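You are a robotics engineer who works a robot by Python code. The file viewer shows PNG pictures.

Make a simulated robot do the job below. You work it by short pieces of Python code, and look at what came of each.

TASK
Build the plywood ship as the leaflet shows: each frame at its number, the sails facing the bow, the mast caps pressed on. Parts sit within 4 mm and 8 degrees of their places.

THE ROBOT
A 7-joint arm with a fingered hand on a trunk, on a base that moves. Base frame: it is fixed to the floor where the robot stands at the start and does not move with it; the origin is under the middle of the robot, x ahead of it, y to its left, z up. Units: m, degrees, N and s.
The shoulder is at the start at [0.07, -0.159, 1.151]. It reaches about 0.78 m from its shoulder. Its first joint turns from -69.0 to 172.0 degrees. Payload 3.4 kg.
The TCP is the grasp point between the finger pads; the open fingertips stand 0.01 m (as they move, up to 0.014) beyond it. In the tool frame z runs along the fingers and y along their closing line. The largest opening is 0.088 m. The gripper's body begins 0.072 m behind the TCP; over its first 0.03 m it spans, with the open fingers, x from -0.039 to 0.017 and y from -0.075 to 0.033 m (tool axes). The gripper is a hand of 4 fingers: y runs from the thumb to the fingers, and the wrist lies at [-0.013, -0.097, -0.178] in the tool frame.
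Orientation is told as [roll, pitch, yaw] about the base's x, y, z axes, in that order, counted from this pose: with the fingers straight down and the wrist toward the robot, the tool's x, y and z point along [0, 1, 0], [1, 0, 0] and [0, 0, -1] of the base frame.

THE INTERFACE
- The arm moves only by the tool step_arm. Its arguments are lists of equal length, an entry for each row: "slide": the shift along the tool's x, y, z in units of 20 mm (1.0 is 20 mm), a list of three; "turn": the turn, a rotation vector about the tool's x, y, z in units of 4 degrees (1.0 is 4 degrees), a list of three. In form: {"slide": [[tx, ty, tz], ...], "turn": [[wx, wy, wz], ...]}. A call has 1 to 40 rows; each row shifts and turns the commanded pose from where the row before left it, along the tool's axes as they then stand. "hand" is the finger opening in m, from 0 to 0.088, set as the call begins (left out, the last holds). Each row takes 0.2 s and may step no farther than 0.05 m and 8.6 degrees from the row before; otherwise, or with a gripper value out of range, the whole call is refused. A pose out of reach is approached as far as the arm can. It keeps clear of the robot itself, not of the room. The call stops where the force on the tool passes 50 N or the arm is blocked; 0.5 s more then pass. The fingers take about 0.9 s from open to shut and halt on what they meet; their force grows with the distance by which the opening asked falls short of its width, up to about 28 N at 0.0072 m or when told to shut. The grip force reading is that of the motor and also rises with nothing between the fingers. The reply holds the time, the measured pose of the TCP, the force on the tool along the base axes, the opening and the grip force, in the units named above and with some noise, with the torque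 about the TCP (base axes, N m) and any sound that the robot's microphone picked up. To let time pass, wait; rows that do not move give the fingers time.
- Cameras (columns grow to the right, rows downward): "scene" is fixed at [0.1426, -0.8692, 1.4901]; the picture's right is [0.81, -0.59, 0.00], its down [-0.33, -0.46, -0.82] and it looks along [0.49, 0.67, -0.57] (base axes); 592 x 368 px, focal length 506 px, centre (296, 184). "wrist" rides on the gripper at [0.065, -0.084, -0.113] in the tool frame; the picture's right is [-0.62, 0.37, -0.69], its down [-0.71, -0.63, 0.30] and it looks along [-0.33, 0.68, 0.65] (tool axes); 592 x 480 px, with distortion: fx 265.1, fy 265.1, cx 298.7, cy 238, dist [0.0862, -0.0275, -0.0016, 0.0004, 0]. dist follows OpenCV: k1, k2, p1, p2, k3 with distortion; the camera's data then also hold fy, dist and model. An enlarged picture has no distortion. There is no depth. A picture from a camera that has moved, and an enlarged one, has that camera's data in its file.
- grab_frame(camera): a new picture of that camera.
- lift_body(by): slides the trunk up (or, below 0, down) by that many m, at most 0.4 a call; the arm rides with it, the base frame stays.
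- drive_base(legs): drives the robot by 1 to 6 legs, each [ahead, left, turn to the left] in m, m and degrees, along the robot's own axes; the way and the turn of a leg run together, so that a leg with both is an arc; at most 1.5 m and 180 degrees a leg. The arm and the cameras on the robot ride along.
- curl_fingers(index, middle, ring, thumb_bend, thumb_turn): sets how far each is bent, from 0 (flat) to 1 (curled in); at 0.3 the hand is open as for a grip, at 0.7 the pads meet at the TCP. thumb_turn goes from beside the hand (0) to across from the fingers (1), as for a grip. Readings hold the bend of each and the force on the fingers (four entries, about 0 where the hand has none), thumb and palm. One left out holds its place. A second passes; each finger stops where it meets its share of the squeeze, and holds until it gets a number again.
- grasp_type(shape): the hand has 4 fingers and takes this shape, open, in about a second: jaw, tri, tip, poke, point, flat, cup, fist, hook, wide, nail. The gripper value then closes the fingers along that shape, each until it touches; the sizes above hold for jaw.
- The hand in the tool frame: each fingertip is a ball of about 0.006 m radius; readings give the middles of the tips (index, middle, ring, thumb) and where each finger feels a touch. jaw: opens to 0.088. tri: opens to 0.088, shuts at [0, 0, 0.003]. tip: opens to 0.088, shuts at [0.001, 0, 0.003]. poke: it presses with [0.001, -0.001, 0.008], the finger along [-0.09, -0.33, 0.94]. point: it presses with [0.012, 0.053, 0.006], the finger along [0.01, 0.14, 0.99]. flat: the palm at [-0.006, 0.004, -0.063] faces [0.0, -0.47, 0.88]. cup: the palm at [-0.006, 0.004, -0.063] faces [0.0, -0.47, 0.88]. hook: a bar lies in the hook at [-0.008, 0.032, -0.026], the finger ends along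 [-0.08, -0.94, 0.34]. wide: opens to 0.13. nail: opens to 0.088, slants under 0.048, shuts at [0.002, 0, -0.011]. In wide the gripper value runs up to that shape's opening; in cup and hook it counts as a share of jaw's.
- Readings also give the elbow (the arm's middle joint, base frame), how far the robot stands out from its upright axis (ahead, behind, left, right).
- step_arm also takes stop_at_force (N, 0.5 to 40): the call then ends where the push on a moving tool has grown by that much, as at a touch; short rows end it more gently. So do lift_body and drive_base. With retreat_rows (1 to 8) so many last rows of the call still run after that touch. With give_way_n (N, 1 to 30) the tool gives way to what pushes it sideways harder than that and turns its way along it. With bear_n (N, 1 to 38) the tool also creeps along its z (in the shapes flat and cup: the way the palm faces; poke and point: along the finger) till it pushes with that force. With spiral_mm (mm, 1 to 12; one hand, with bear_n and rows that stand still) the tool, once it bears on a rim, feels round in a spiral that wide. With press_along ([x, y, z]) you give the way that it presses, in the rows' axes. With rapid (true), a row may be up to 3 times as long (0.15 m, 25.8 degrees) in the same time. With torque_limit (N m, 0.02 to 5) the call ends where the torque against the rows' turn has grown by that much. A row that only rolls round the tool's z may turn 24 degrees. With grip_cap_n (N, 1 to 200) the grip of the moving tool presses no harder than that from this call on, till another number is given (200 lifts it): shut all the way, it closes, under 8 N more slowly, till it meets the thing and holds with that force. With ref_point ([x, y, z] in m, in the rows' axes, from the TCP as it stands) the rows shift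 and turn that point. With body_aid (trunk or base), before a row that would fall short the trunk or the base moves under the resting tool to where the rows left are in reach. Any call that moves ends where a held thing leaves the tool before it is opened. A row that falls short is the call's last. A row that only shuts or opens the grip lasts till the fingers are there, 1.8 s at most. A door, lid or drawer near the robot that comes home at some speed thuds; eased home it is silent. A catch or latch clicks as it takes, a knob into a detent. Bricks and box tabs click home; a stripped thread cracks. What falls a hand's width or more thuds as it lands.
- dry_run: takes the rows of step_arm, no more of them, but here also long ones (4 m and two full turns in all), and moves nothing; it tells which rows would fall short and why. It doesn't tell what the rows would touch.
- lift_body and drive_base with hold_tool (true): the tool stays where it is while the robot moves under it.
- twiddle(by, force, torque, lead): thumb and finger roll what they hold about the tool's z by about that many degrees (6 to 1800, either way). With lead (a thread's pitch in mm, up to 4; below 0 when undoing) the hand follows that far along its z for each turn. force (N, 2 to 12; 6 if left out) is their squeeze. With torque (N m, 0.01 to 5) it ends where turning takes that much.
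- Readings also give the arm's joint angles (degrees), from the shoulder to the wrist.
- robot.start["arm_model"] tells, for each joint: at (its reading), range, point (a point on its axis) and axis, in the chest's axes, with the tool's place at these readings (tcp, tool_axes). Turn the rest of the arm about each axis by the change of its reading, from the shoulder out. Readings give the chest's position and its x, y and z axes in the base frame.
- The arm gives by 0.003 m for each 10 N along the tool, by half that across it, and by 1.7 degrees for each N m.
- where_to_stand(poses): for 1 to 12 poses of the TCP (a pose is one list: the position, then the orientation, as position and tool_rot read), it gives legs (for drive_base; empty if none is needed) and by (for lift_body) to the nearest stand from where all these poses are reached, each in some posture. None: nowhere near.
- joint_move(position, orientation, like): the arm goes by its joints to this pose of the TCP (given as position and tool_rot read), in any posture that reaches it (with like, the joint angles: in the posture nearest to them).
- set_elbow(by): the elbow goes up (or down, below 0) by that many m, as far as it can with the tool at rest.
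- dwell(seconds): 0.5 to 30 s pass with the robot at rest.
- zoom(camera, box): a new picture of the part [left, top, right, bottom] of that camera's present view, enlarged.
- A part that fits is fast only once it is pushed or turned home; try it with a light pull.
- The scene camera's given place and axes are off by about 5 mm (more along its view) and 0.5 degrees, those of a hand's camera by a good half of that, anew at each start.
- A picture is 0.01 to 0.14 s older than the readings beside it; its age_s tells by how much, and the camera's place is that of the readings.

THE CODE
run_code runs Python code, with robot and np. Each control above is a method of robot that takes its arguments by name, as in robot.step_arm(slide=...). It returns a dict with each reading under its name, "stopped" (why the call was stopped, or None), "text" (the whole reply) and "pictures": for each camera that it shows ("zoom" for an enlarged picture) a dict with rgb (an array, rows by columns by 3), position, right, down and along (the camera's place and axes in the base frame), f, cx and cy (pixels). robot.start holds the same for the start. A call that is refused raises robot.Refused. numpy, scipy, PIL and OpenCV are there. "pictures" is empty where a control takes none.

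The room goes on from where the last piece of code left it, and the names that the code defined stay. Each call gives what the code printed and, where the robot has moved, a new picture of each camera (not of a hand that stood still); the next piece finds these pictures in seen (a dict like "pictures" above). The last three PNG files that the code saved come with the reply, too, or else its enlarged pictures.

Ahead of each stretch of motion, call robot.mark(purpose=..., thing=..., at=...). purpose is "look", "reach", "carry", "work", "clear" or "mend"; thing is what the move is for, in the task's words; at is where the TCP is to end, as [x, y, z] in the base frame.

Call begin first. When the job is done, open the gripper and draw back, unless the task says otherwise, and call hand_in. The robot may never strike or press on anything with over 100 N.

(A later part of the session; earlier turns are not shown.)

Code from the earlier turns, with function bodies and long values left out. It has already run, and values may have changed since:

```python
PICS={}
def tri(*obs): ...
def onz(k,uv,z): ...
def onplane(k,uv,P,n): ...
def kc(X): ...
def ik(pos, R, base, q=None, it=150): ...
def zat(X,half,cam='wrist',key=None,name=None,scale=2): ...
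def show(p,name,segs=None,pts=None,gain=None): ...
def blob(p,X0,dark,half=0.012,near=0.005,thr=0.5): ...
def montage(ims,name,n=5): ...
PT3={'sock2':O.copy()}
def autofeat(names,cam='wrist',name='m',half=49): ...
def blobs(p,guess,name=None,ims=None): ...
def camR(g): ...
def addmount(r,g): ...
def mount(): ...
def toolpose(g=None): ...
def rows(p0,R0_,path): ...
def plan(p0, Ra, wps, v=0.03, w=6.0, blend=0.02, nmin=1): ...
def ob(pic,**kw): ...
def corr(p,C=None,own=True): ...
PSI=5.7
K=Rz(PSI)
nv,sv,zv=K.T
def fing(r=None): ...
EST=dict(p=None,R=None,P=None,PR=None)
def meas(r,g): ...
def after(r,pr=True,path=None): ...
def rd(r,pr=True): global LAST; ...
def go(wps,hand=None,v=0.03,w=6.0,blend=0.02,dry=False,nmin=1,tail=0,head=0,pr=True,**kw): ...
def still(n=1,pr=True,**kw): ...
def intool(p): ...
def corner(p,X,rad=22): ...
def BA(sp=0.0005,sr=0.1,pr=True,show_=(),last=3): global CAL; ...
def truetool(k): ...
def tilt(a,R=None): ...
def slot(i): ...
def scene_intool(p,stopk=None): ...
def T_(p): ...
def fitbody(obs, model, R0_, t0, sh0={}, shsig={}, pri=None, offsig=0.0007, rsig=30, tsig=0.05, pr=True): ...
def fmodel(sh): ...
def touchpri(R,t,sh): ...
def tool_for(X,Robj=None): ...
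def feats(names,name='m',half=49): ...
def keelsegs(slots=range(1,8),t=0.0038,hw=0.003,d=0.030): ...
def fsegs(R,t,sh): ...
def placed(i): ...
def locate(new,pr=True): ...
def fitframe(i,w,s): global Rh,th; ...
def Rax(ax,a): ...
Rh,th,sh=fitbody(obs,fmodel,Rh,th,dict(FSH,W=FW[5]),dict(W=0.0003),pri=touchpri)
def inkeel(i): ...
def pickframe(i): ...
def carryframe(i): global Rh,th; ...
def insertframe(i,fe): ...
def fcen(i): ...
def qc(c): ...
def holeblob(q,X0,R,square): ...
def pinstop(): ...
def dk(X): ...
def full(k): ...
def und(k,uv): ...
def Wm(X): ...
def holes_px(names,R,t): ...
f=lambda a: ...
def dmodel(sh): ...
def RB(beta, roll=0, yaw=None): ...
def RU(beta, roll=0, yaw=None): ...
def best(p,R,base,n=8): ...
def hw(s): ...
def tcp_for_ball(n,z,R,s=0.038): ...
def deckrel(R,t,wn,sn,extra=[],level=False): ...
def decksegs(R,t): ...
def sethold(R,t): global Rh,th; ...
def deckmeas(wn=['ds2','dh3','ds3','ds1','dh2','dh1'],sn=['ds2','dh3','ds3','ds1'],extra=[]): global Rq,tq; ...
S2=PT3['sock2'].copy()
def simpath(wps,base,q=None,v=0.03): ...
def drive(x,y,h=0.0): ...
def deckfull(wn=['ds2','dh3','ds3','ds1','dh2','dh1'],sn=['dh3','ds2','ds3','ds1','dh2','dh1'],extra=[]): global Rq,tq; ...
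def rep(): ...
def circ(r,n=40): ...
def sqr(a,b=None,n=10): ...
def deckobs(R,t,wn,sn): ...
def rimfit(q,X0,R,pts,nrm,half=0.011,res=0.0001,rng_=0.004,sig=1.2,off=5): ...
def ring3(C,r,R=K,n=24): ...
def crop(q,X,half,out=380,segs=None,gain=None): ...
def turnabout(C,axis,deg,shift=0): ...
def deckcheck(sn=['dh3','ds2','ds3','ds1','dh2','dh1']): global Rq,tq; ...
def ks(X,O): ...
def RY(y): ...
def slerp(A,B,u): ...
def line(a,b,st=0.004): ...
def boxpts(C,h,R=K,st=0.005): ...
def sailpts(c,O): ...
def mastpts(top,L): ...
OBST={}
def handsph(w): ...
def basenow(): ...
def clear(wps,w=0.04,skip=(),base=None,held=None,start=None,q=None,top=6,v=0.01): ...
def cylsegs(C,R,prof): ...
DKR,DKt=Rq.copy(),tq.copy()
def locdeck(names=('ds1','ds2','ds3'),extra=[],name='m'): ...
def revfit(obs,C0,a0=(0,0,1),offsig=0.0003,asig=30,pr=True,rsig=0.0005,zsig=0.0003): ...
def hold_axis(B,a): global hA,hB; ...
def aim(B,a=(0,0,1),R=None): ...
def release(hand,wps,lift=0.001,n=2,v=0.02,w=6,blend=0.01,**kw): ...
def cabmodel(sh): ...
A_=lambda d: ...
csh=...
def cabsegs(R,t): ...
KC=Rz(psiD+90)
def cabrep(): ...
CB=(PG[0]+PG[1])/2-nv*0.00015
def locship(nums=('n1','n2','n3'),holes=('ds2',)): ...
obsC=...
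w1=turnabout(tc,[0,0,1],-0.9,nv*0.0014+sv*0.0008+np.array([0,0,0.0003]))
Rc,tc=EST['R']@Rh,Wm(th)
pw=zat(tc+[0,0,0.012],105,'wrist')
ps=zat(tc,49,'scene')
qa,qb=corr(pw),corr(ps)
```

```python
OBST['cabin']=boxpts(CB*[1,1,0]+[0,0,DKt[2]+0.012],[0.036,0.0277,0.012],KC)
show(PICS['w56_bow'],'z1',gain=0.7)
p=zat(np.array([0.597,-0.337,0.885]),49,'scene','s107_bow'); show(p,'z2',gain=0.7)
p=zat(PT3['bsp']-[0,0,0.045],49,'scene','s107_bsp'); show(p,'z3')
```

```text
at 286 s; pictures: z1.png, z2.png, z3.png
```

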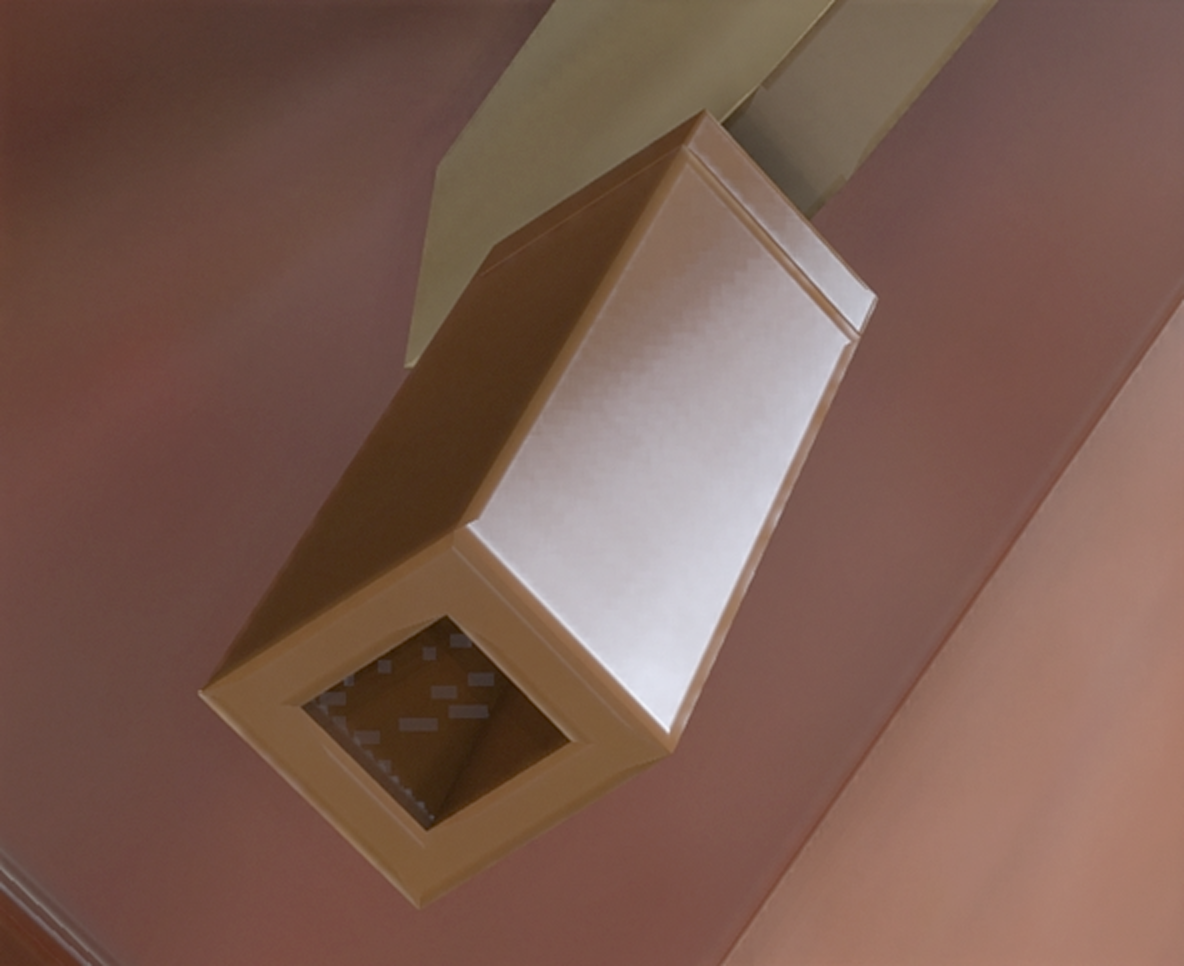

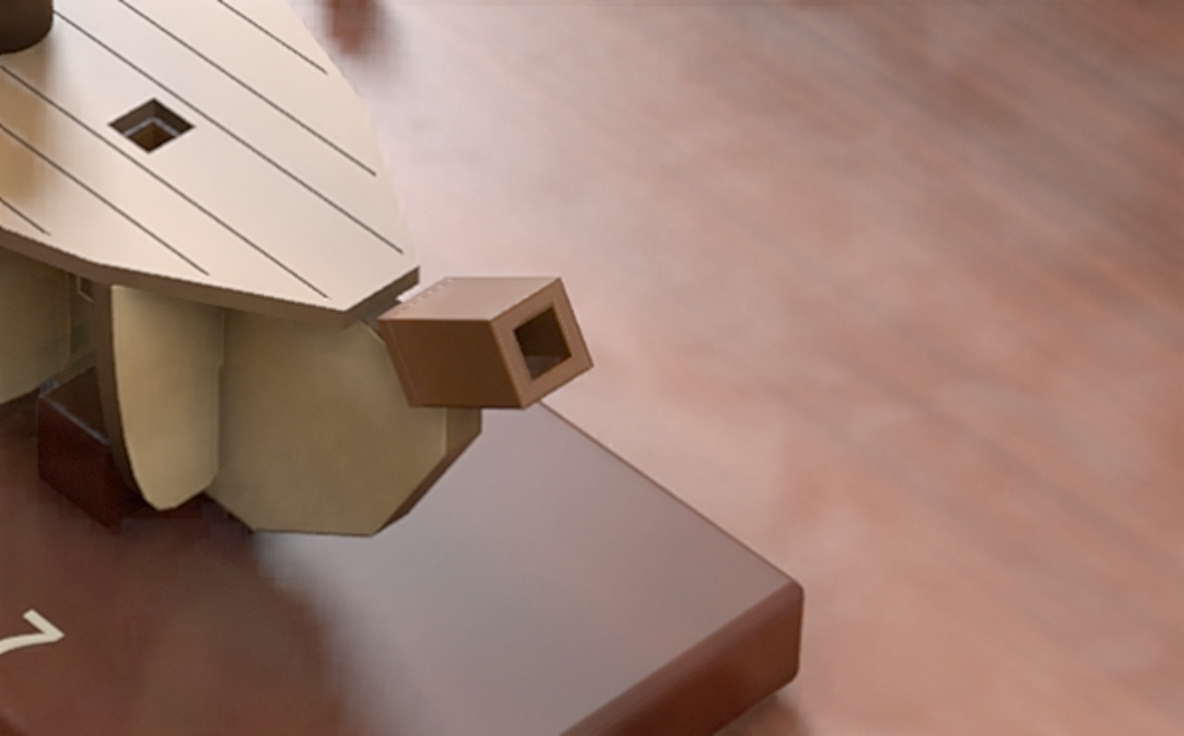

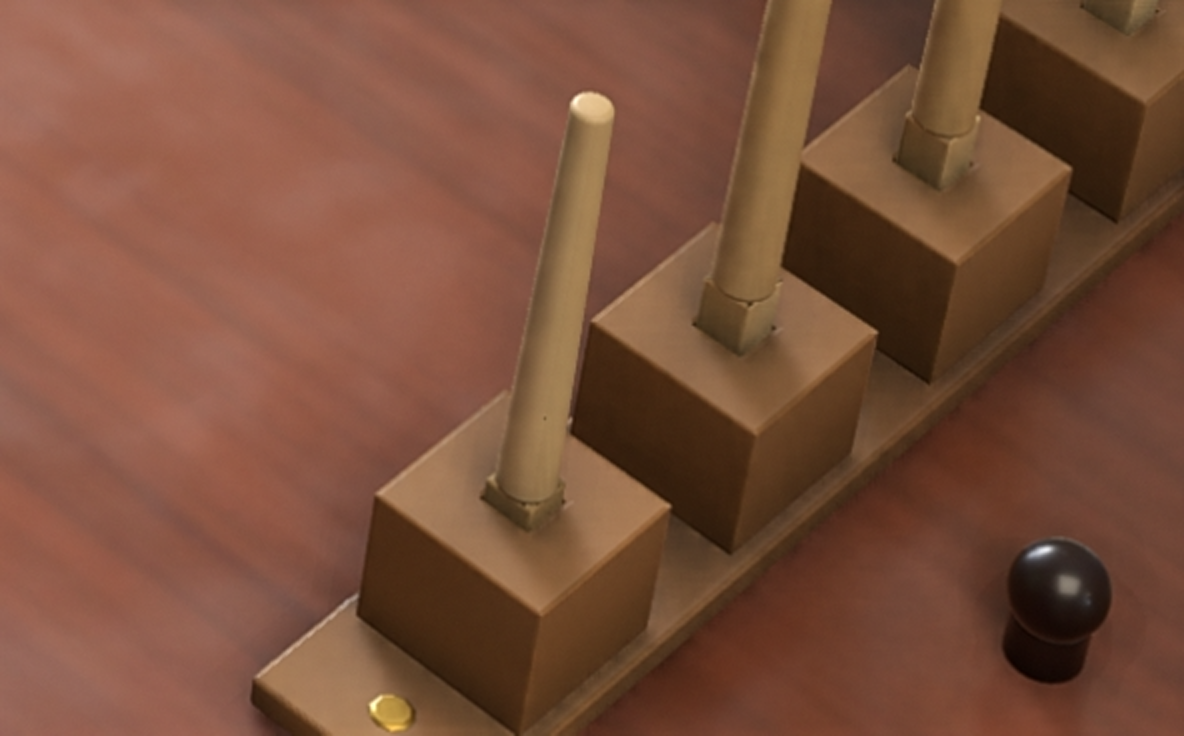

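```python
def sockmodel(sh):
    a,b,L=sh['a'],sh['b'],sh['L']; M={}
    for ny,sy in(('t',1),('b',-1)):
        for nx,sx in(('n',-1),('f',1)): M['O'+ny+nx]=np.array([sx*a,sy*a,0]); M['H'+ny+nx]=np.array([sx*b,sy*b,0]); M['R'+ny+nx]=np.array([sx*a,sy*a,-L])
    return M
def Rsock(phi,Kk=K): c,s=np.cos(np.radians(phi)),np.sin(np.radians(phi)); return Kk@np.array([[1,0,0],[0,s,-c],[0,c,s]])
oS=[(corr(PICS['w56_bow']),False,A_(dict(Htn=(447,615),Htf=(571,741),Hbf=(428,830),Hbn=(301,707),Otn=(458,530),Otf=(672,750),Obf=(420,909),Obn=(199,692),Rtn=(704,110),Rtf=(878,298),Rbn=(495,243)))),
 (corr(PICS['s107_bow']),True,A_(dict(Otn=(492,320),Otf=(560,277),Obf=(594,365),Obn=(527,409),Htn=(513,330),Htf=(553,304),Hbf=(572,356),Hbn=(533,381),Rtn=(378,320),Rbn=(410,407))))]
ssh=dict(a=0.008,b=0.0043,L=0.027)
Rs,ts,ssh=fitbody(oS,sockmodel,Rsock(20),np.array([0.597,-0.337,0.885]),ssh,{k:0.004 for k in ssh},offsig=0.0004)
print('axis',K.T@Rs[:,2],np.degrees(np.arcsin(Rs[2,2])),'x',K.T@Rs[:,0],'mouth vs sock2',ks(ts,S2))
qh=corr(PICS['s107_bsp'])
for z in(0.809,0.811,0.813):
    for nm,c in(('bsp',[(374,497),(540,615),(673,508),(505,389)]),('g',[(589,322),(753,433),(879,331),(715,222)]),('b',[(801,159),(955,265),(1073,168),(909,65)])):
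        P=np.array([onz(qh,uv,z) for uv in c]); print(z,nm,P.mean(0),(np.linalg.norm(P-np.roll(P,1,0),axis=1)*1000).round(1),np.degrees(np.arctan2(*(P[2]-P[1]+P[3]-P[0])[1::-1])).round(1))
print([ks(onplane(qh,uv,PT3['bsp'],qh['along']*[1,1,0]),PT3['bsp']).tolist() for uv in[(592,106),(570,110),(614,114),(498,470),(562,478)]])
print('bottom corners',[onplane(qh,b_,onz(qh,t_,0.811),qh['along']*[1,1,0])[2].round(4) for t_,b_ in(((540,615),(521,734)),((753,433),(731,552)))])
```

```text
fit t [ 595.39 -335.91  886.14] sd [0.24 0.16 0.69] drot [-12.23  -1.13  -0.17] sd [0.29 0.25 0.18] off [ 0.1 -0.3 -0.2] {'a': np.float64(7.45), 'b': np.float64(4.25), 'L': np.float64(29.07)} rms 0.52 max 1.1
axis [-0.0019 -0.8454  0.5341] 32.28191864277315 x [ 1.     -0.0031 -0.0013] mouth vs sock2 [  -0.6 -165.    15.8]
0.809 bsp [ 0.6459 -0.4976  0.809 ] [30.6 29.6 30.  30.5] 5.3
0.809 g [ 0.6961 -0.4925  0.809 ] [30.7 29.6 30.4 29.9] 5.0
0.809 b [ 0.7463 -0.4879  0.809 ] [29.4 28.8 30.5 30. ] 6.2
0.811 bsp [ 0.6444 -0.4987  0.811 ] [30.5 29.6 29.9 30.4] 5.3
0.811 g [ 0.6945 -0.4936  0.811 ] [30.6 29.5 30.3 29.8] 5.0
0.811 b [ 0.7445 -0.489   0.811 ] [29.3 28.8 30.4 29.9] 6.2
0.813 bsp [ 0.6429 -0.4998  0.813 ] [30.4 29.5 29.8 30.3] 5.3
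0.813 g [ 0.6928 -0.4947  0.813 ] [30.5 29.4 30.2 29.7] 5.0
0.813 b [ 0.7427 -0.4901  0.813 ] [29.2 28.7 30.3 29.8] 6.2
[[0.0, -0.0, 0.4], [-2.1, 1.9, -0.4], [2.4, -2.2, -1.1], [-3.1, 2.8, -72.0], [3.8, -3.5, -73.6]]
bottom corners [np.float64(0.7856), np.float64(0.7855)]
at 286 s; pictures: none, as the robot has not moved
```

```python
for k,v in sockmodel(ssh).items(): PT3['bow'+k]=Rs@v+ts
MOUTH=ts.copy(); RSK=Rs.copy()
BS=np.array([0.6441,-0.4989,0.852]); GAM=75
Rpk=Rax(sv,-GAM)@RY(PSI+90); print(K.T@Rpk)
gT=np.array([-0.002,-0.0005,0.0025])
pk=BS-Rpk@gT; pre=pk-Rpk[:,2]*0.045
Rpl=Rax(nv,-(GAM-57.7))@RY(PSI); print(K.T@Rpl, 'rod in tool',Rpk.T@zv,Rpl.T@RSK[:,2])
ppl=MOUTH+RSK[:,2]*(0.066+0.008)-Rpl@gT
p0=EST['p'].copy(); R=EST['R'].copy()
OBST['table']=np.vstack([line([0.47+0.085*u,0.27-0.84*u,0.78],[0.60+0.085*u,0.28-0.84*u,0.78],0.01) for u in np.linspace(0,1.3,100)])
wps=[(p0+[0,0,0.05],R),(np.array([0.57,-0.2,0.97]),slerp(R,Rpk,0.3)),(np.array([0.565,-0.42,0.95]),slerp(R,Rpk,0.8)),(pre+[0,0.01,0.02],Rpk),(pre,Rpk)]
q_=clear(wps,0.06,skip=['cabin'])
q_=clear([(pk,Rpk)],0.04,start=(pre,Rpk),q=q_)
rod=line(gT+Rpk.T@zv*0.039,gT-Rpk.T@zv*0.066)
q_=clear([(pk+[0,0,0.045],Rpk),(np.array([0.61,-0.44,0.935]),slerp(Rpk,Rpl,0.6)),(ppl+RSK[:,2]*0.015,Rpl),(ppl,Rpl)],0.01,start=(pk,Rpk),q=q_,held=rod,skip=['bsp'])
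q_=clear([(ppl-RSK[:,2]*0.034,Rpl)],0.01,start=(ppl,Rpl),q=q_,skip=['bsp'])
go(wps+[(pk,Rpk)],v=0.04,w=8,dry=True)
```

```text
[[-0.2588 -0.      0.9659]
 [ 0.      1.      0.    ]
 [-0.9659  0.     -0.2588]]
[[-0.      1.      0.    ]
 [ 0.9548 -0.     -0.2974]
 [-0.2974  0.     -0.9548]] rod in tool [-0.9659  0.     -0.2588] [-0.966  -0.0019 -0.2585]
ik err 0.1413 margin 0 q [  29.   95.   99.   93. -148.   55.  -48.] | hull 6 (thumb 0.00), bsp 40 (thumb 0.92), holder 46 (ind 0.98), capstan 65 (thumb 0.34), table 70 (ind 0.98), board 77 (thumb 0.00)
ik err 0.0 margin 13 q [  48.   87.   85.   86. -151.   52.  -42.] | bsp 14 (thumb 0.86), holder 26 (ind 0.86), table 31 (cam 0.86), gmast 41 (ring 0.86), bmast 87 (ring 0.86), hull 107 (ringP 0.86)
Traceback (most recent call last):
  File "code149", line 15, in <module>
    q_=clear([(pk+[0,0,0.045],Rpk),(np.array([0.61,-0.44,0.935]),slerp(Rpk,Rpl,0.6)),(ppl+RSK[:,2]*0.015,Rpl),(ppl,Rpl)],0.01,start=(pk,Rpk),q=q_,held=rod,skip=['bsp'])
  File "code121", line 36, in clear
    q,e,m,el=ik(p,R,base,q,it=18); emax=max(emax,e); mmin=min(mmin,m); wr=p+R@[-0.013,-0.097,-0.178]
             ~~^^^^^^^^^^^^^^^^^^
  File "code12", line 17, in ik
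    x,Rx,P,A=fkc(q)
             ~~~^^^
  File "code12", line 9, in fkc
    Ri=rod(AX[i],np.radians(q[i]-q0[i]));t=t+R@(PT[i]-Ri@PT[i]);R=R@Ri
TypeError: 'numpy.ndarray' object is not callable
at 286 s; pictures: none, as the robot has not moved
```

```python
rodpts=rod
def rod(a,t):
    a=np.asarray(a,float); a=a/np.linalg.norm(a); Kx=np.array([[0,-a[2],a[1]],[a[2],0,-a[0]],[-a[1],a[0],0]]); return np.eye(3)+np.sin(t)*Kx+(1-np.cos(t))*Kx@Kx
print(ik(EST['p'],EST['R'],basenow(),LAST['joint angles'],it=5))
for nm,(p_,R_) in dict(pick=(pk,Rpk),place=(ppl,Rpl)).items():
    print(nm); 
    for m,qq,el in best(p_,R_,basenow(),12): print('  ',round(m),qq.round(0),el)
go(wps+[(pk,Rpk)],v=0.04,w=8,dry=True)
for q_,e,m,el in simpath(wps,basenow())[::2]: print('  ',q_.round(0),round(e,4),round(m),el)
```

```text
(array([ 126.6298,   -9.5717,   47.9193,  121.9303, -122.58  ,  -54.7188,  137.7349]), np.float64(1.218655413240303e-11), np.float64(13.428313887783226), array([ 0.4862, -0.2311,  1.2982]))
pick
   50 [116.  69.  -3.  86.  59. -65. 122.] [ 0.3549 -0.5603  1.1679]
   45 [114.  63.  -8.  86.  66. -70. 119.] [ 0.377  -0.5502  1.1756]
   38 [ 111.   56.  -13.   86. -105.   77.  -64.] [ 0.4063 -0.5333  1.1812]
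   38 [ 111.   56.  -13.   86. -105.   77.  -64.] [ 0.4069 -0.5329  1.1812]
   38 [ 111.   56.  -13.   86. -105.   77.  -64.] [ 0.4071 -0.5327  1.1813]
   38 [ 111.   55.  -14.   86. -105.   77.  -64.] [ 0.4074 -0.5326  1.1813]
   37 [ 111.   55.  -14.   86. -104.   78.  -64.] [ 0.408  -0.5322  1.1813]
   37 [ 111.   55.  -14.   86. -104.   78.  -64.] [ 0.4084 -0.5319  1.1814]
   36 [ 74.  87.  57.  86.  31. -53. 136.] [ 0.2887 -0.5757  1.1259]
   36 [ 70.  87.  62.  86.  31. -52. 136.] [ 0.2879 -0.5758  1.1252]
   10 [   4.   15. -132.   86.  -94.  -94. -162.] [ 0.291  -0.3908  0.8884]
place
   6 [ 118.   85.   49.  138. -138.  -68.   53.] [ 0.304  -0.5746  1.1572]
   6 [ 109.   86.   58.  138. -138.  -69.   52.] [ 0.3031 -0.5748  1.1528]
   6 [ 103.   86.   64.  138. -138.  -69.   51.] [ 0.3026 -0.5749  1.1505]
   6 [151.   5. -14. 138.  -2.  28. -23.] [ 0.4163 -0.3299  1.3799]
   6 [151.   7. -13. 138.   0.  28. -27.] [ 0.4139 -0.339   1.3801]
   6 [152.  11. -12. 138.   6.  28. -35.] [ 0.4091 -0.356   1.3797]
   6 [152.  13. -11. 138.   8.  28. -39.] [ 0.4065 -0.3651  1.3789]
   6 [154.  19. -10. 138.  17.  30. -51.] [ 0.3978 -0.3934  1.3743]
   6 [ 100.   86.   68.  138.   42.   69. -129.] [ 0.3022 -0.575   1.1492]
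   6 [  97.   86.   71.  138.   42.   69. -129.] [ 0.302  -0.575   1.1481]
   6 [  89.   86.   79.  138.   42.   70. -129.] [ 0.3015 -0.575   1.1456]
19 would fall short: row 5, 6, 7, 8, 9, 10, 11, 12, 13, 14, 15, 16 (row 5: joint 4 at its end (1 is at the shoulder); short by 0.004 m and 1.0 degrees; another posture of the arm reaches the last pose; with body_aid the robot looks for a place from which the rows are in reach)

   [ 114.    2.   57.  123. -126.  -69.  126.] 0.0 21 [ 0.5183 -0.2852  1.2515]
   [ 117.    9.   63.  127. -123.  -72.  119.] 0.0 17 [ 0.5123 -0.3154  1.2653]
   [ 121.   18.   57.  138. -132.  -73.  113.] 0.0 6 [ 0.4972 -0.3619  1.2805]
   [ 125.   31.   49.  144. -145.  -73.  103.] 0.0336 0 [ 0.4705 -0.425   1.2808]
   [ 128.   55.   39.  144. -162.  -69.   81.] 0.1046 0 [ 0.408  -0.5156  1.243 ]
   [ 120.   90.   36.  144. -164.  -56.   46.] 0.1407 0 [ 0.2818 -0.5774  1.1407]
   [ 131.  128.   27.  144. -151.  -38.  -17.] 0.1072 0 [ 0.1498 -0.5258  1.0258]
   [ 114.  127.   43.  144. -123.  -18.  -50.] 0.0324 0 [ 0.125  -0.5327  1.0697]
   [  49.  116.   91.  137. -119.   22.  -52.] 0.0 7 [ 0.1821 -0.5611  1.216 ]
   [  30.  110.  101.  121. -131.   39.  -50.] 0.0 23 [ 0.2239 -0.5692  1.2166]
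   [  25.  100.  104.  102. -144.   51.  -48.] 0.0 20 [ 0.2512 -0.5778  1.1742]
   [  32.   95.   96.   93. -148.   55.  -47.] 0.0 16 [ 0.2595 -0.5788  1.1492]
at 286 s; pictures: scene, wrist
```

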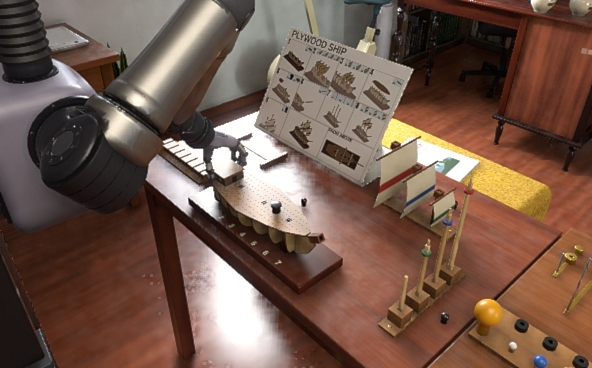

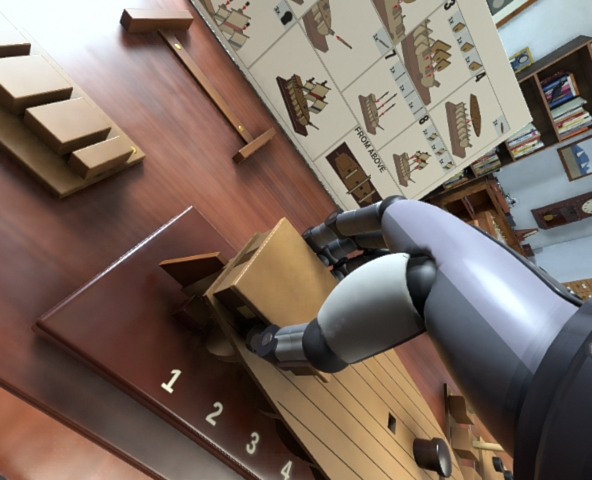

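```python
Rpk=RY(PSI-90); gT=np.array([0.001,0,0.003]); BS=np.array([0.6441,-0.4989,0.866])
pk=BS-Rpk@gT; pre=pk+[0,0,0.045]
Rpl=Rax(nv,57.7)@Rpk; print('z along socket',Rpl[:,2]@RSK[:,2])
LB=0.080
ppl=MOUTH+RSK[:,2]*(LB+0.008)-Rpl@gT
wps=[(p0+[0,0,0.05],R),(np.array([0.61,-0.16,0.97]),RY(-35)),(np.array([0.635,-0.40,0.96]),Rpk),(pre,Rpk)]
q_=clear(wps,0.074,skip=['cabin'])
q_=clear([(pk,Rpk)],0.03,start=(pre,Rpk),q=q_)
rodpts=line(gT-[0,0,0.024],gT+[0,0,LB])
w3=[(pk+[0,0,0.045],Rpk),(np.array([0.622,-0.47,0.945]),slerp(Rpk,Rpl,0.45)),(ppl+RSK[:,2]*0.015,Rpl),(ppl,Rpl)]
q_=clear(w3,0.01,start=(pk,Rpk),q=q_,held=rodpts,skip=['bsp'])
q_=clear([(ppl-RSK[:,2]*0.034,Rpl)],0.01,start=(ppl,Rpl),q=q_,skip=['bsp'])
go(wps+[(pk,Rpk)]+w3+[(ppl-RSK[:,2]*0.034,Rpl)],v=0.045,w=8,dry=True)
```

```text
z along socket -0.9999980529879855
ik err 0.0 margin 19 q [139.  36.   6. 107. -93. -60. 135.] | hull 7 (thumb 0.00), bsp 31 (ind 0.91), gmast 33 (ind 0.89), capstan 65 (thumb 0.51), board 76 (thumb 0.00), bmast 78 (indP 0.88)
ik err 0.0 margin 31 q [131.  33.   5. 105. -96. -54. 141.] | bsp 10 (thumb 0.71), gmast 32 (body 0.86), holder 46 (thumb 0.86), bmast 70 (cam 0.86), table 80 (ind 0.86), rmast 88 (cam 0.86)
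ik err 0.0 margin 17 q [150.  46.  -8. 101. -22. -50.  69.] | holder 3 (held 0.11), hull 5 (held 0.96), table 11 (held 0.00), gmast 32 (ind 0.18), bmast 71 (cam 0.00), board 87 (held 0.96)
ik err 0.0 margin 21 q [146.  40.  -8. 105. -14. -43.  66.] | hull 42 (thumb 0.83), gmast 69 (indM 0.00), holder 89 (indP 0.67), bmast 94 (cam 0.50), board 103 (ringD 0.83), table 106 (ringP 0.83)
28 every row is in reach
at 286 s; pictures: scene, wrist
```

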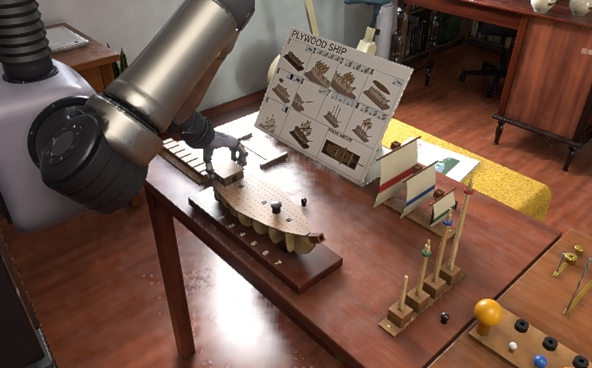

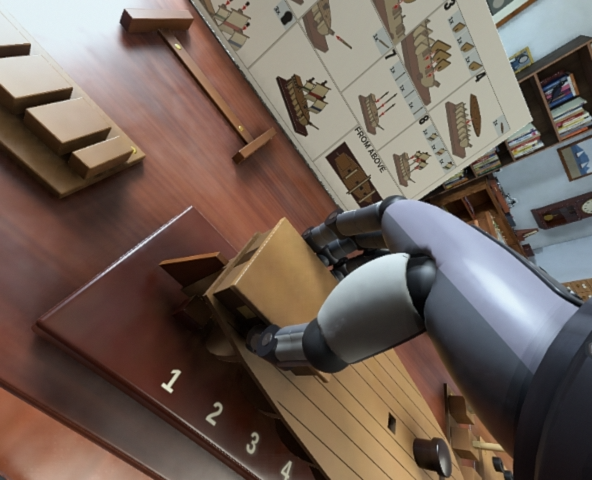

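```python
robot.mark(purpose='clear',thing='cabin',at=(p0+[0,0,0.05]).round(4).tolist())
release(0.078,[(p0+[0,0,0.05],R)],lift=0.0005,n=2,v=0.025)
robot.mark(purpose='reach',thing='bowsprit',at=pk.round(4).tolist())
go(wps[1:],v=0.04,w=8)
after(robot.grasp_type(shape='tip'),path=[(EST['p'],EST['R'])]); fing(); print(LAST['bend']); pinstop()
pw=zat(PT3['bsp']-[0,0,0.03],60,'wrist','w_bsp1','z1'); ps=zat(EST['p']-[0,0,0.01],60,'scene',None,'z2')
p=zat(CB+[0,0,0.0],49,'scene'); show(corr(p),'z3',cabsegs(KC,CB*[1,1,0]+[0,0,DKt[2]]))
```

```text
t 288.9 stop:  | F [0.3, -0.8, -1.0] M [-0.02, 0.01, -0.02] w 0.0784 gf 0.2 ff [0.0, 0.1, 0.0, 0.0, 0.0, 0.0] q [134, -5, 52, 124, -114, -53, 130]
    w108 est [ 0.5671 -0.0345  0.9377] [-0.02 -3.    7.23] inn [ 2.1  0.4 -0.6]
t 293.4 stop:  | F [-0.4, 0.6, -0.9] M [0.01, 0.01, 0.0] w 0.0784 gf 0.0 ff [0.0, 0.0, 0.1, 0.0, 0.0, 0.1] q [139, 38, 7, 108, -95, -62, 135]
    w109 est [ 0.6426 -0.4993  0.9138] [ -0.03  -0.1  -84.28] inn [-0.9 -0.6 -0.3]
t 294.3 stop:  | F [-0.2, 0.3, 0.1] M [-0.01, -0.01, 0.0] w 0.0843 gf 0.0 ff [0.0, 0.0, 0.1, 0.1, 0.0, 0.1] q [139, 38, 7, 108, -95, -62, 135]
    w110 est [ 0.6424 -0.4993  0.9138] [ -0.06  -0.12 -84.27] inn [-0.5 -0.  -0.1]
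   tips [[0.001, 0.046, 0.0025], [-0.0075, -0.0013, -0.0347], [-0.0213, -0.0055, -0.0417], [-0.0001, -0.0504, 0.0004]] ff [0.0, 0.0, 0.1, 0.1, 0.0, 0.1] {}
[0.32, 0.89, 0.92, 0.33, 0.97]
at 294 s; pictures: scene, wrist, z1.png, z2.png, z3.png
```

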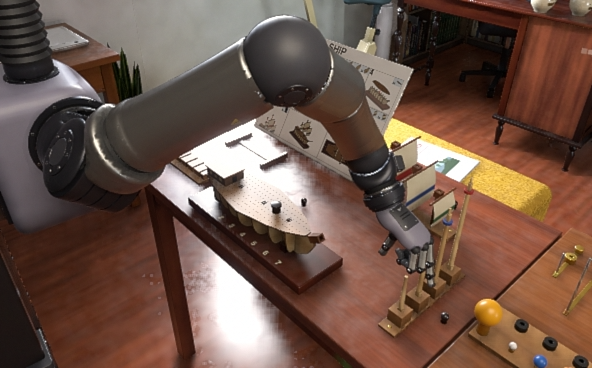

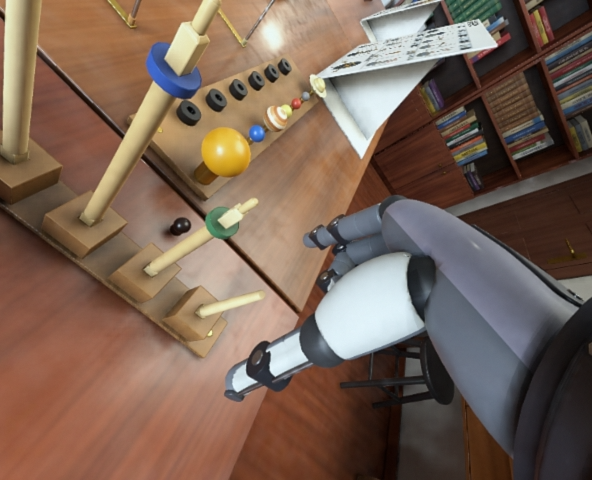

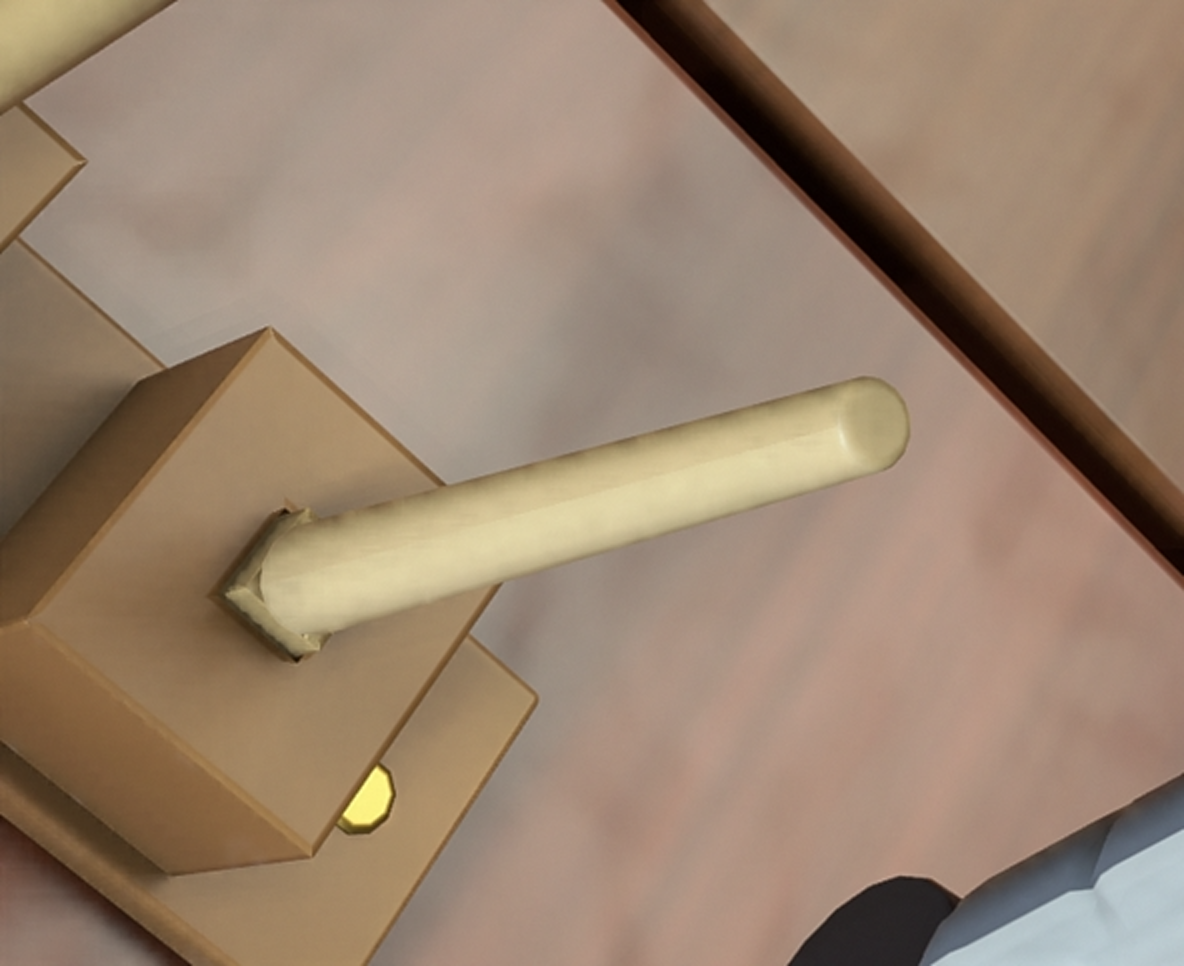

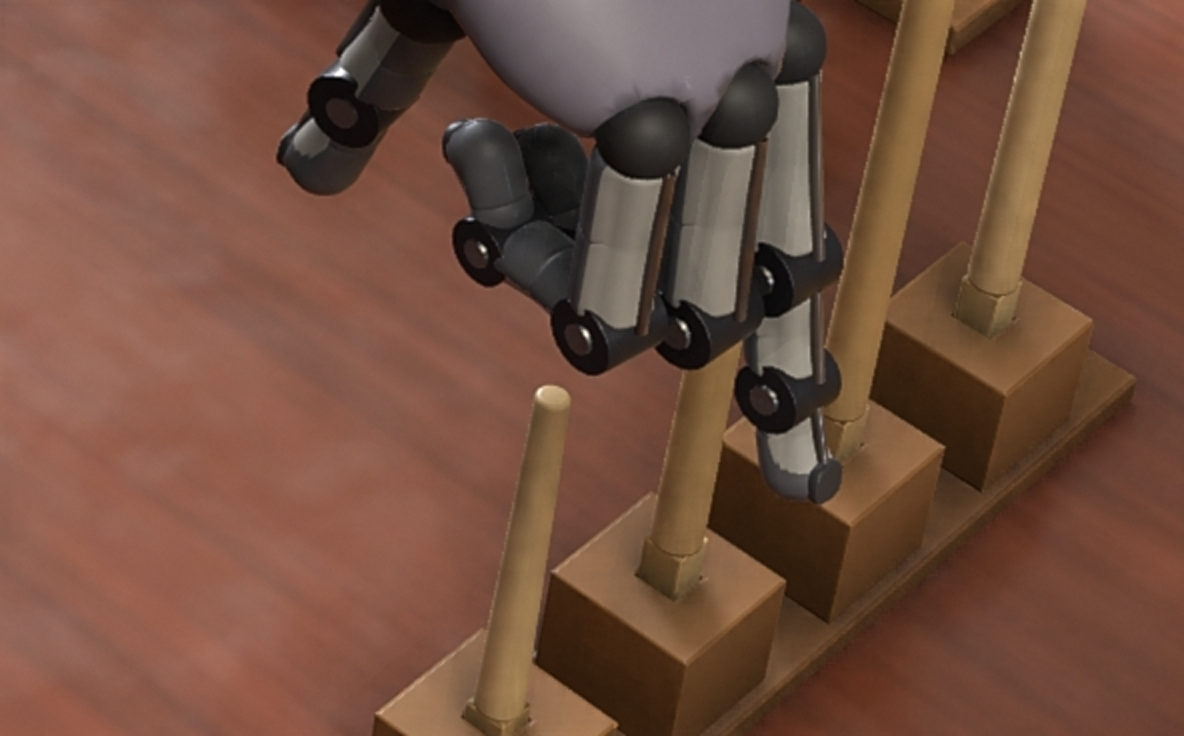

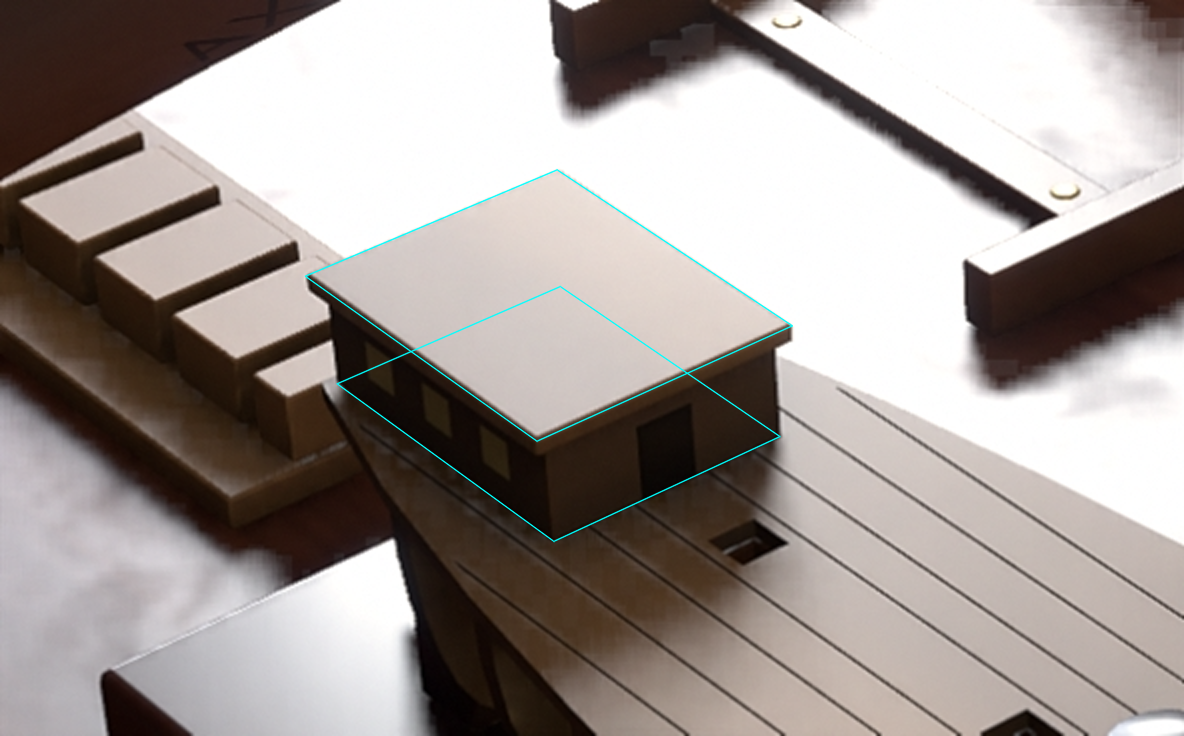

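```python
qa,qb=corr(pw),corr(ps); qh=corr(PICS['s107_bsp'])
inT=lambda X: (1000*EST['R'].T@(X-EST['p'])).round(1)
for nm,uv,x in[('ringDIP',(478,250),-0.028),('ringPIP',(580,337),-0.028),('midPIP',(678,333),-0.0145),('indDIP',(765,400),-0.005),('indPIP',(768,275),-0.004),('ringtip',(485,150),-0.0213),('midtip',(555,155),-0.0075),('indtip',(790,470),0.001),('thumbtip',(322,162),0),('thumbIP',(342,112),-0.007)]:
    print(nm,inT(onplane(qb,uv,Wm(np.array([x,0,0])),EST['R'][:,0])))
Xt,e=tri((qa,(877,424)),(qh,(592,106))); print('tip',Xt,e)
Xs=[tri((qa,a_),(qh,b_)) for a_,b_ in[((270,327),(673,508)),((25,621),(505,389)),((312,857),(374,497))]]; print(Xs)
Xb=(Xs[0][0]+Xs[2][0])/2; print('block centre',Xb,np.degrees(np.arctan2(*(Xs[1][0]-Xs[2][0])[1::-1])))
for k,X in dict(gtop=PT3['gtop']-[0,0,0.015],btop=PT3['btop']-[0,0,0.02],cap3=PT3['cap3']).items(): zat(X,55,'wrist','w110_'+k)
montage([PICS[k]['rgb'] for k in('w110_gtop','w110_btop')],'z1',2)
```

```text
ringDIP [-28.   -0.4 -28.3]
ringPIP [-28.   20.2 -24.2]
midPIP [-14.5  29.1 -22.7]
indDIP [ -5.   40.9 -10.5]
indPIP [ -4.   36.6 -33.6]
ringtip [-21.3  -6.2 -41.4]
midtip [ -7.5  -2.  -34.8]
indtip [ 1.  44.5  6.3]
thumbtip [  0.  -51.1   4.1]
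thumbIP [ -7.  -43.6 -16.3]
tip [ 0.644  -0.4994  0.8908] [np.float64(0.49), np.float64(0.49)]
[(array([ 0.6606, -0.513 ,  0.8117]), [np.float64(0.35), np.float64(0.35)]), (array([ 0.6576, -0.483 ,  0.8119]), [np.float64(0.5), np.float64(0.5)]), (array([ 0.6277, -0.486 ,  0.8114]), [np.float64(0.5), np.float64(0.5)])]
block centre [ 0.6441 -0.4995  0.8116] 5.780495511169118
at 294 s; pictures: z1.png
```

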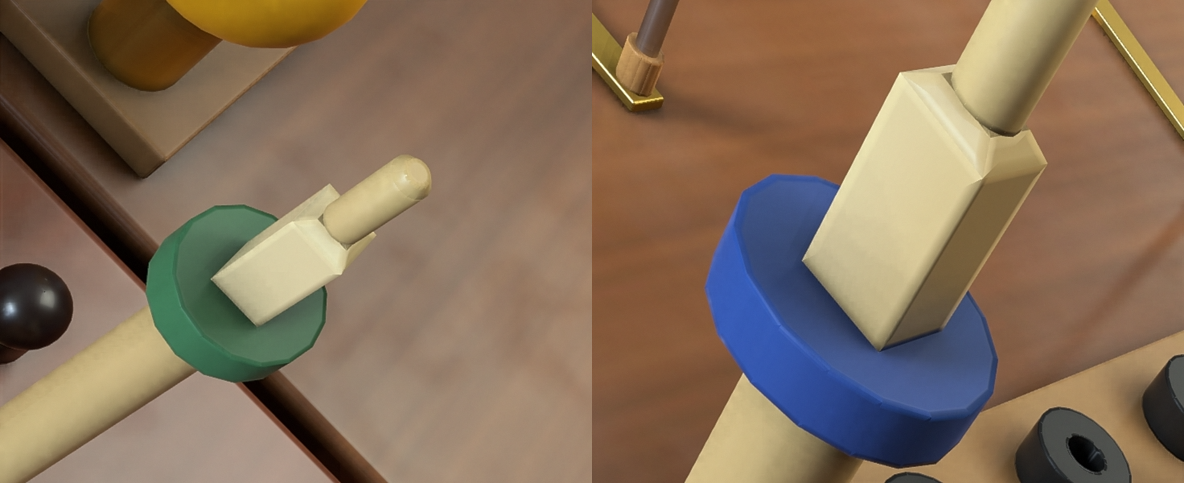

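```python
BT=onz(qa,(877,424),0.8908); print(BT)
gT=np.array([0.0008,-0.0005,0.003]); BS=BT-[0,0,0.0155]; pk=BS-Rpk@gT
go([(pk,Rpk)],hand=0.024,v=0.009,grip_cap_n=6); fing(); pinstop()
pw=zat(BS,49,'wrist','w_bsp2','z1'); ps=zat(BS,49,'scene',None,'z2')
```

```text
[ 0.6443 -0.4998  0.8908]
t 296.1 stop:  | F [0.4, 0.5, 0.0] M [0.02, 0.01, -0.04] w 0.022 gf 0.1 ff [0.0, 0.0, 0.1, 0.0, 0.1, 0.0] q [132, 37, 7, 106, -98, -59, 139]
    w111 est [ 0.6434 -0.5006  0.8781] [ -0.03  -0.03 -84.29] inn [-0.5 -0.7 -0.6]
   tips [[-0.0001, 0.0168, 0.003], [-0.0081, -0.0041, -0.0406], [-0.0211, -0.0063, -0.0473], [0.0001, -0.018, 0.0022]] ff [0.0, 0.0, 0.1, 0.0, 0.1, 0.0] {}
at 296 s; pictures: scene, wrist, z1.png, z2.png
```

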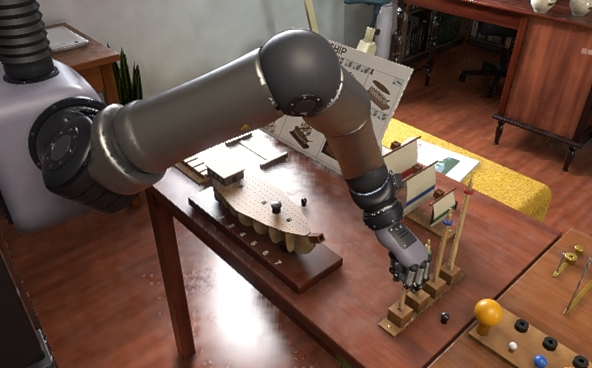

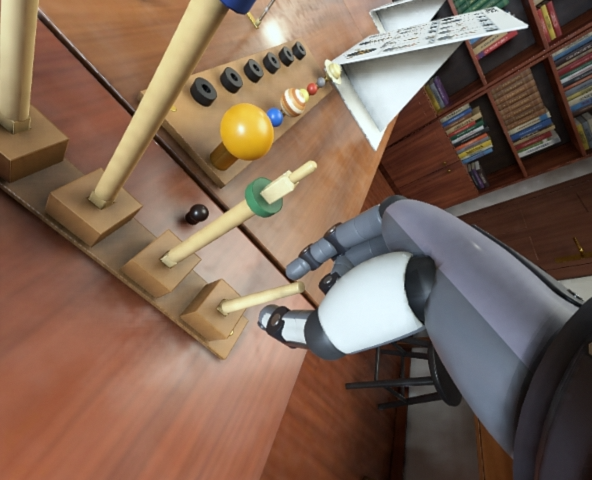

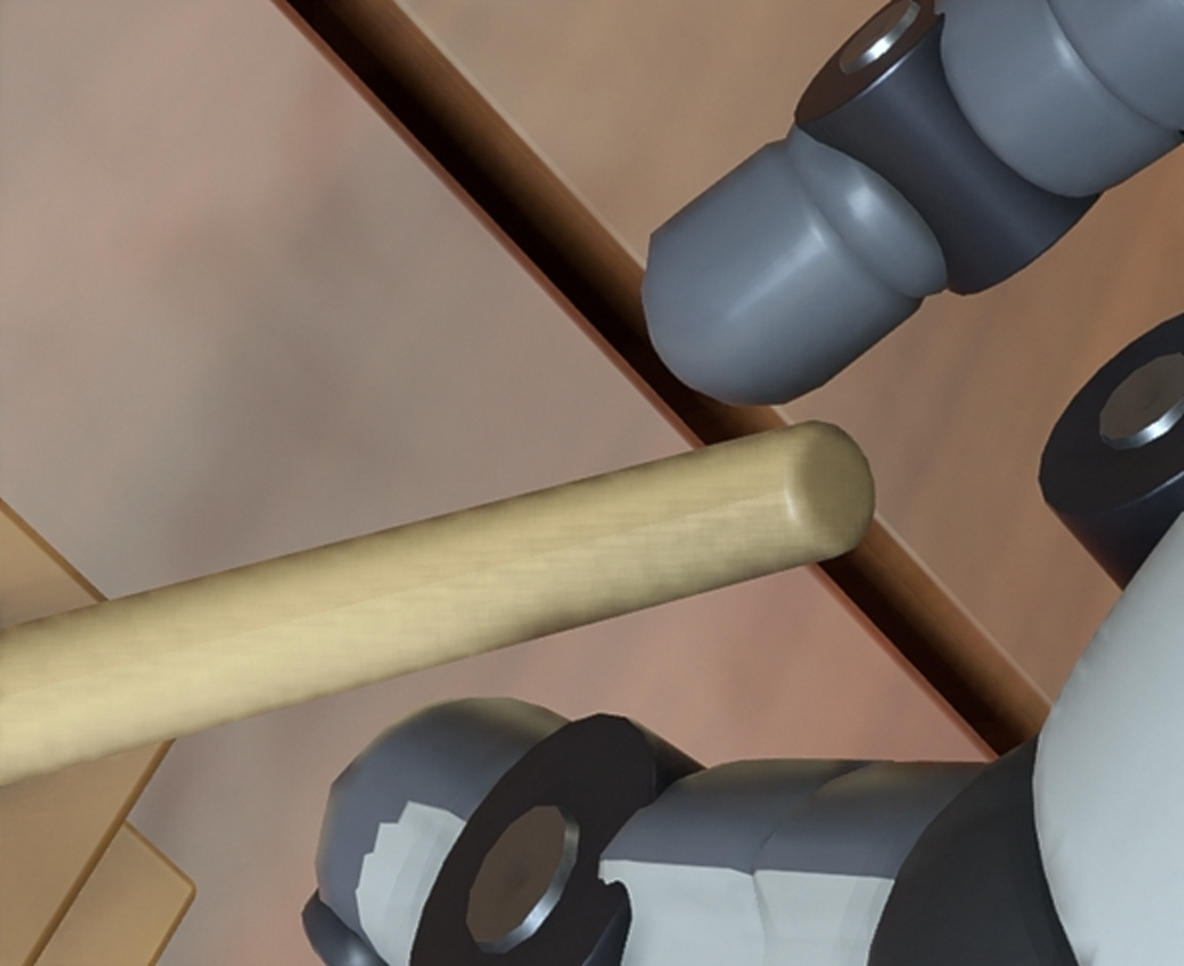

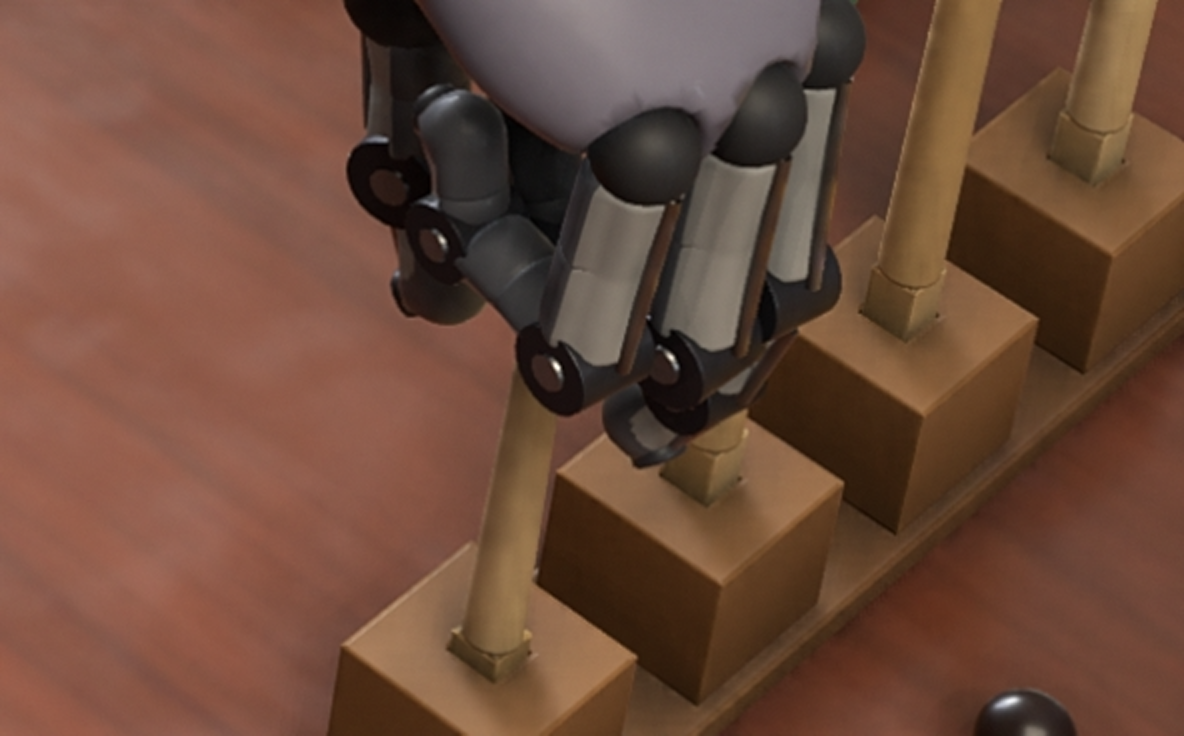

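```python
qa,qb=corr(pw),corr(ps)
X=onz(qa,(833,489),0.8908); print('tip in tool',inT(X),X)
print('two wrist views',tri((qa,(833,489)),(corr(PICS['w_bsp1']),(877,424))))
ims=[]
tips=[Wm(np.array(t)) for t in LAST['fingertips']]
def sph(q,C,r):
    a=C-q['position'];a/=np.linalg.norm(a);u=np.cross(a,[0,0,1]);u/=np.linalg.norm(u); return ring3(C,r,np.c_[u,np.cross(a,u),a])[::2]
montage([crop(q_,BS,0.03,590,sph(q_,tips[0],0.006)+sph(q_,tips[3],0.006)+[(X,X-[0,0,0.07])],0.7) for q_ in(qa,qb)],'z1',2)
```

```text
tip in tool [  1.5  -1.6 -12.7] [ 0.6447 -0.4989  0.8908]
two wrist views (array([ 0.6427, -0.5021,  0.8872]), [np.float64(0.11), np.float64(0.11)])
at 296 s; pictures: z1.png
```

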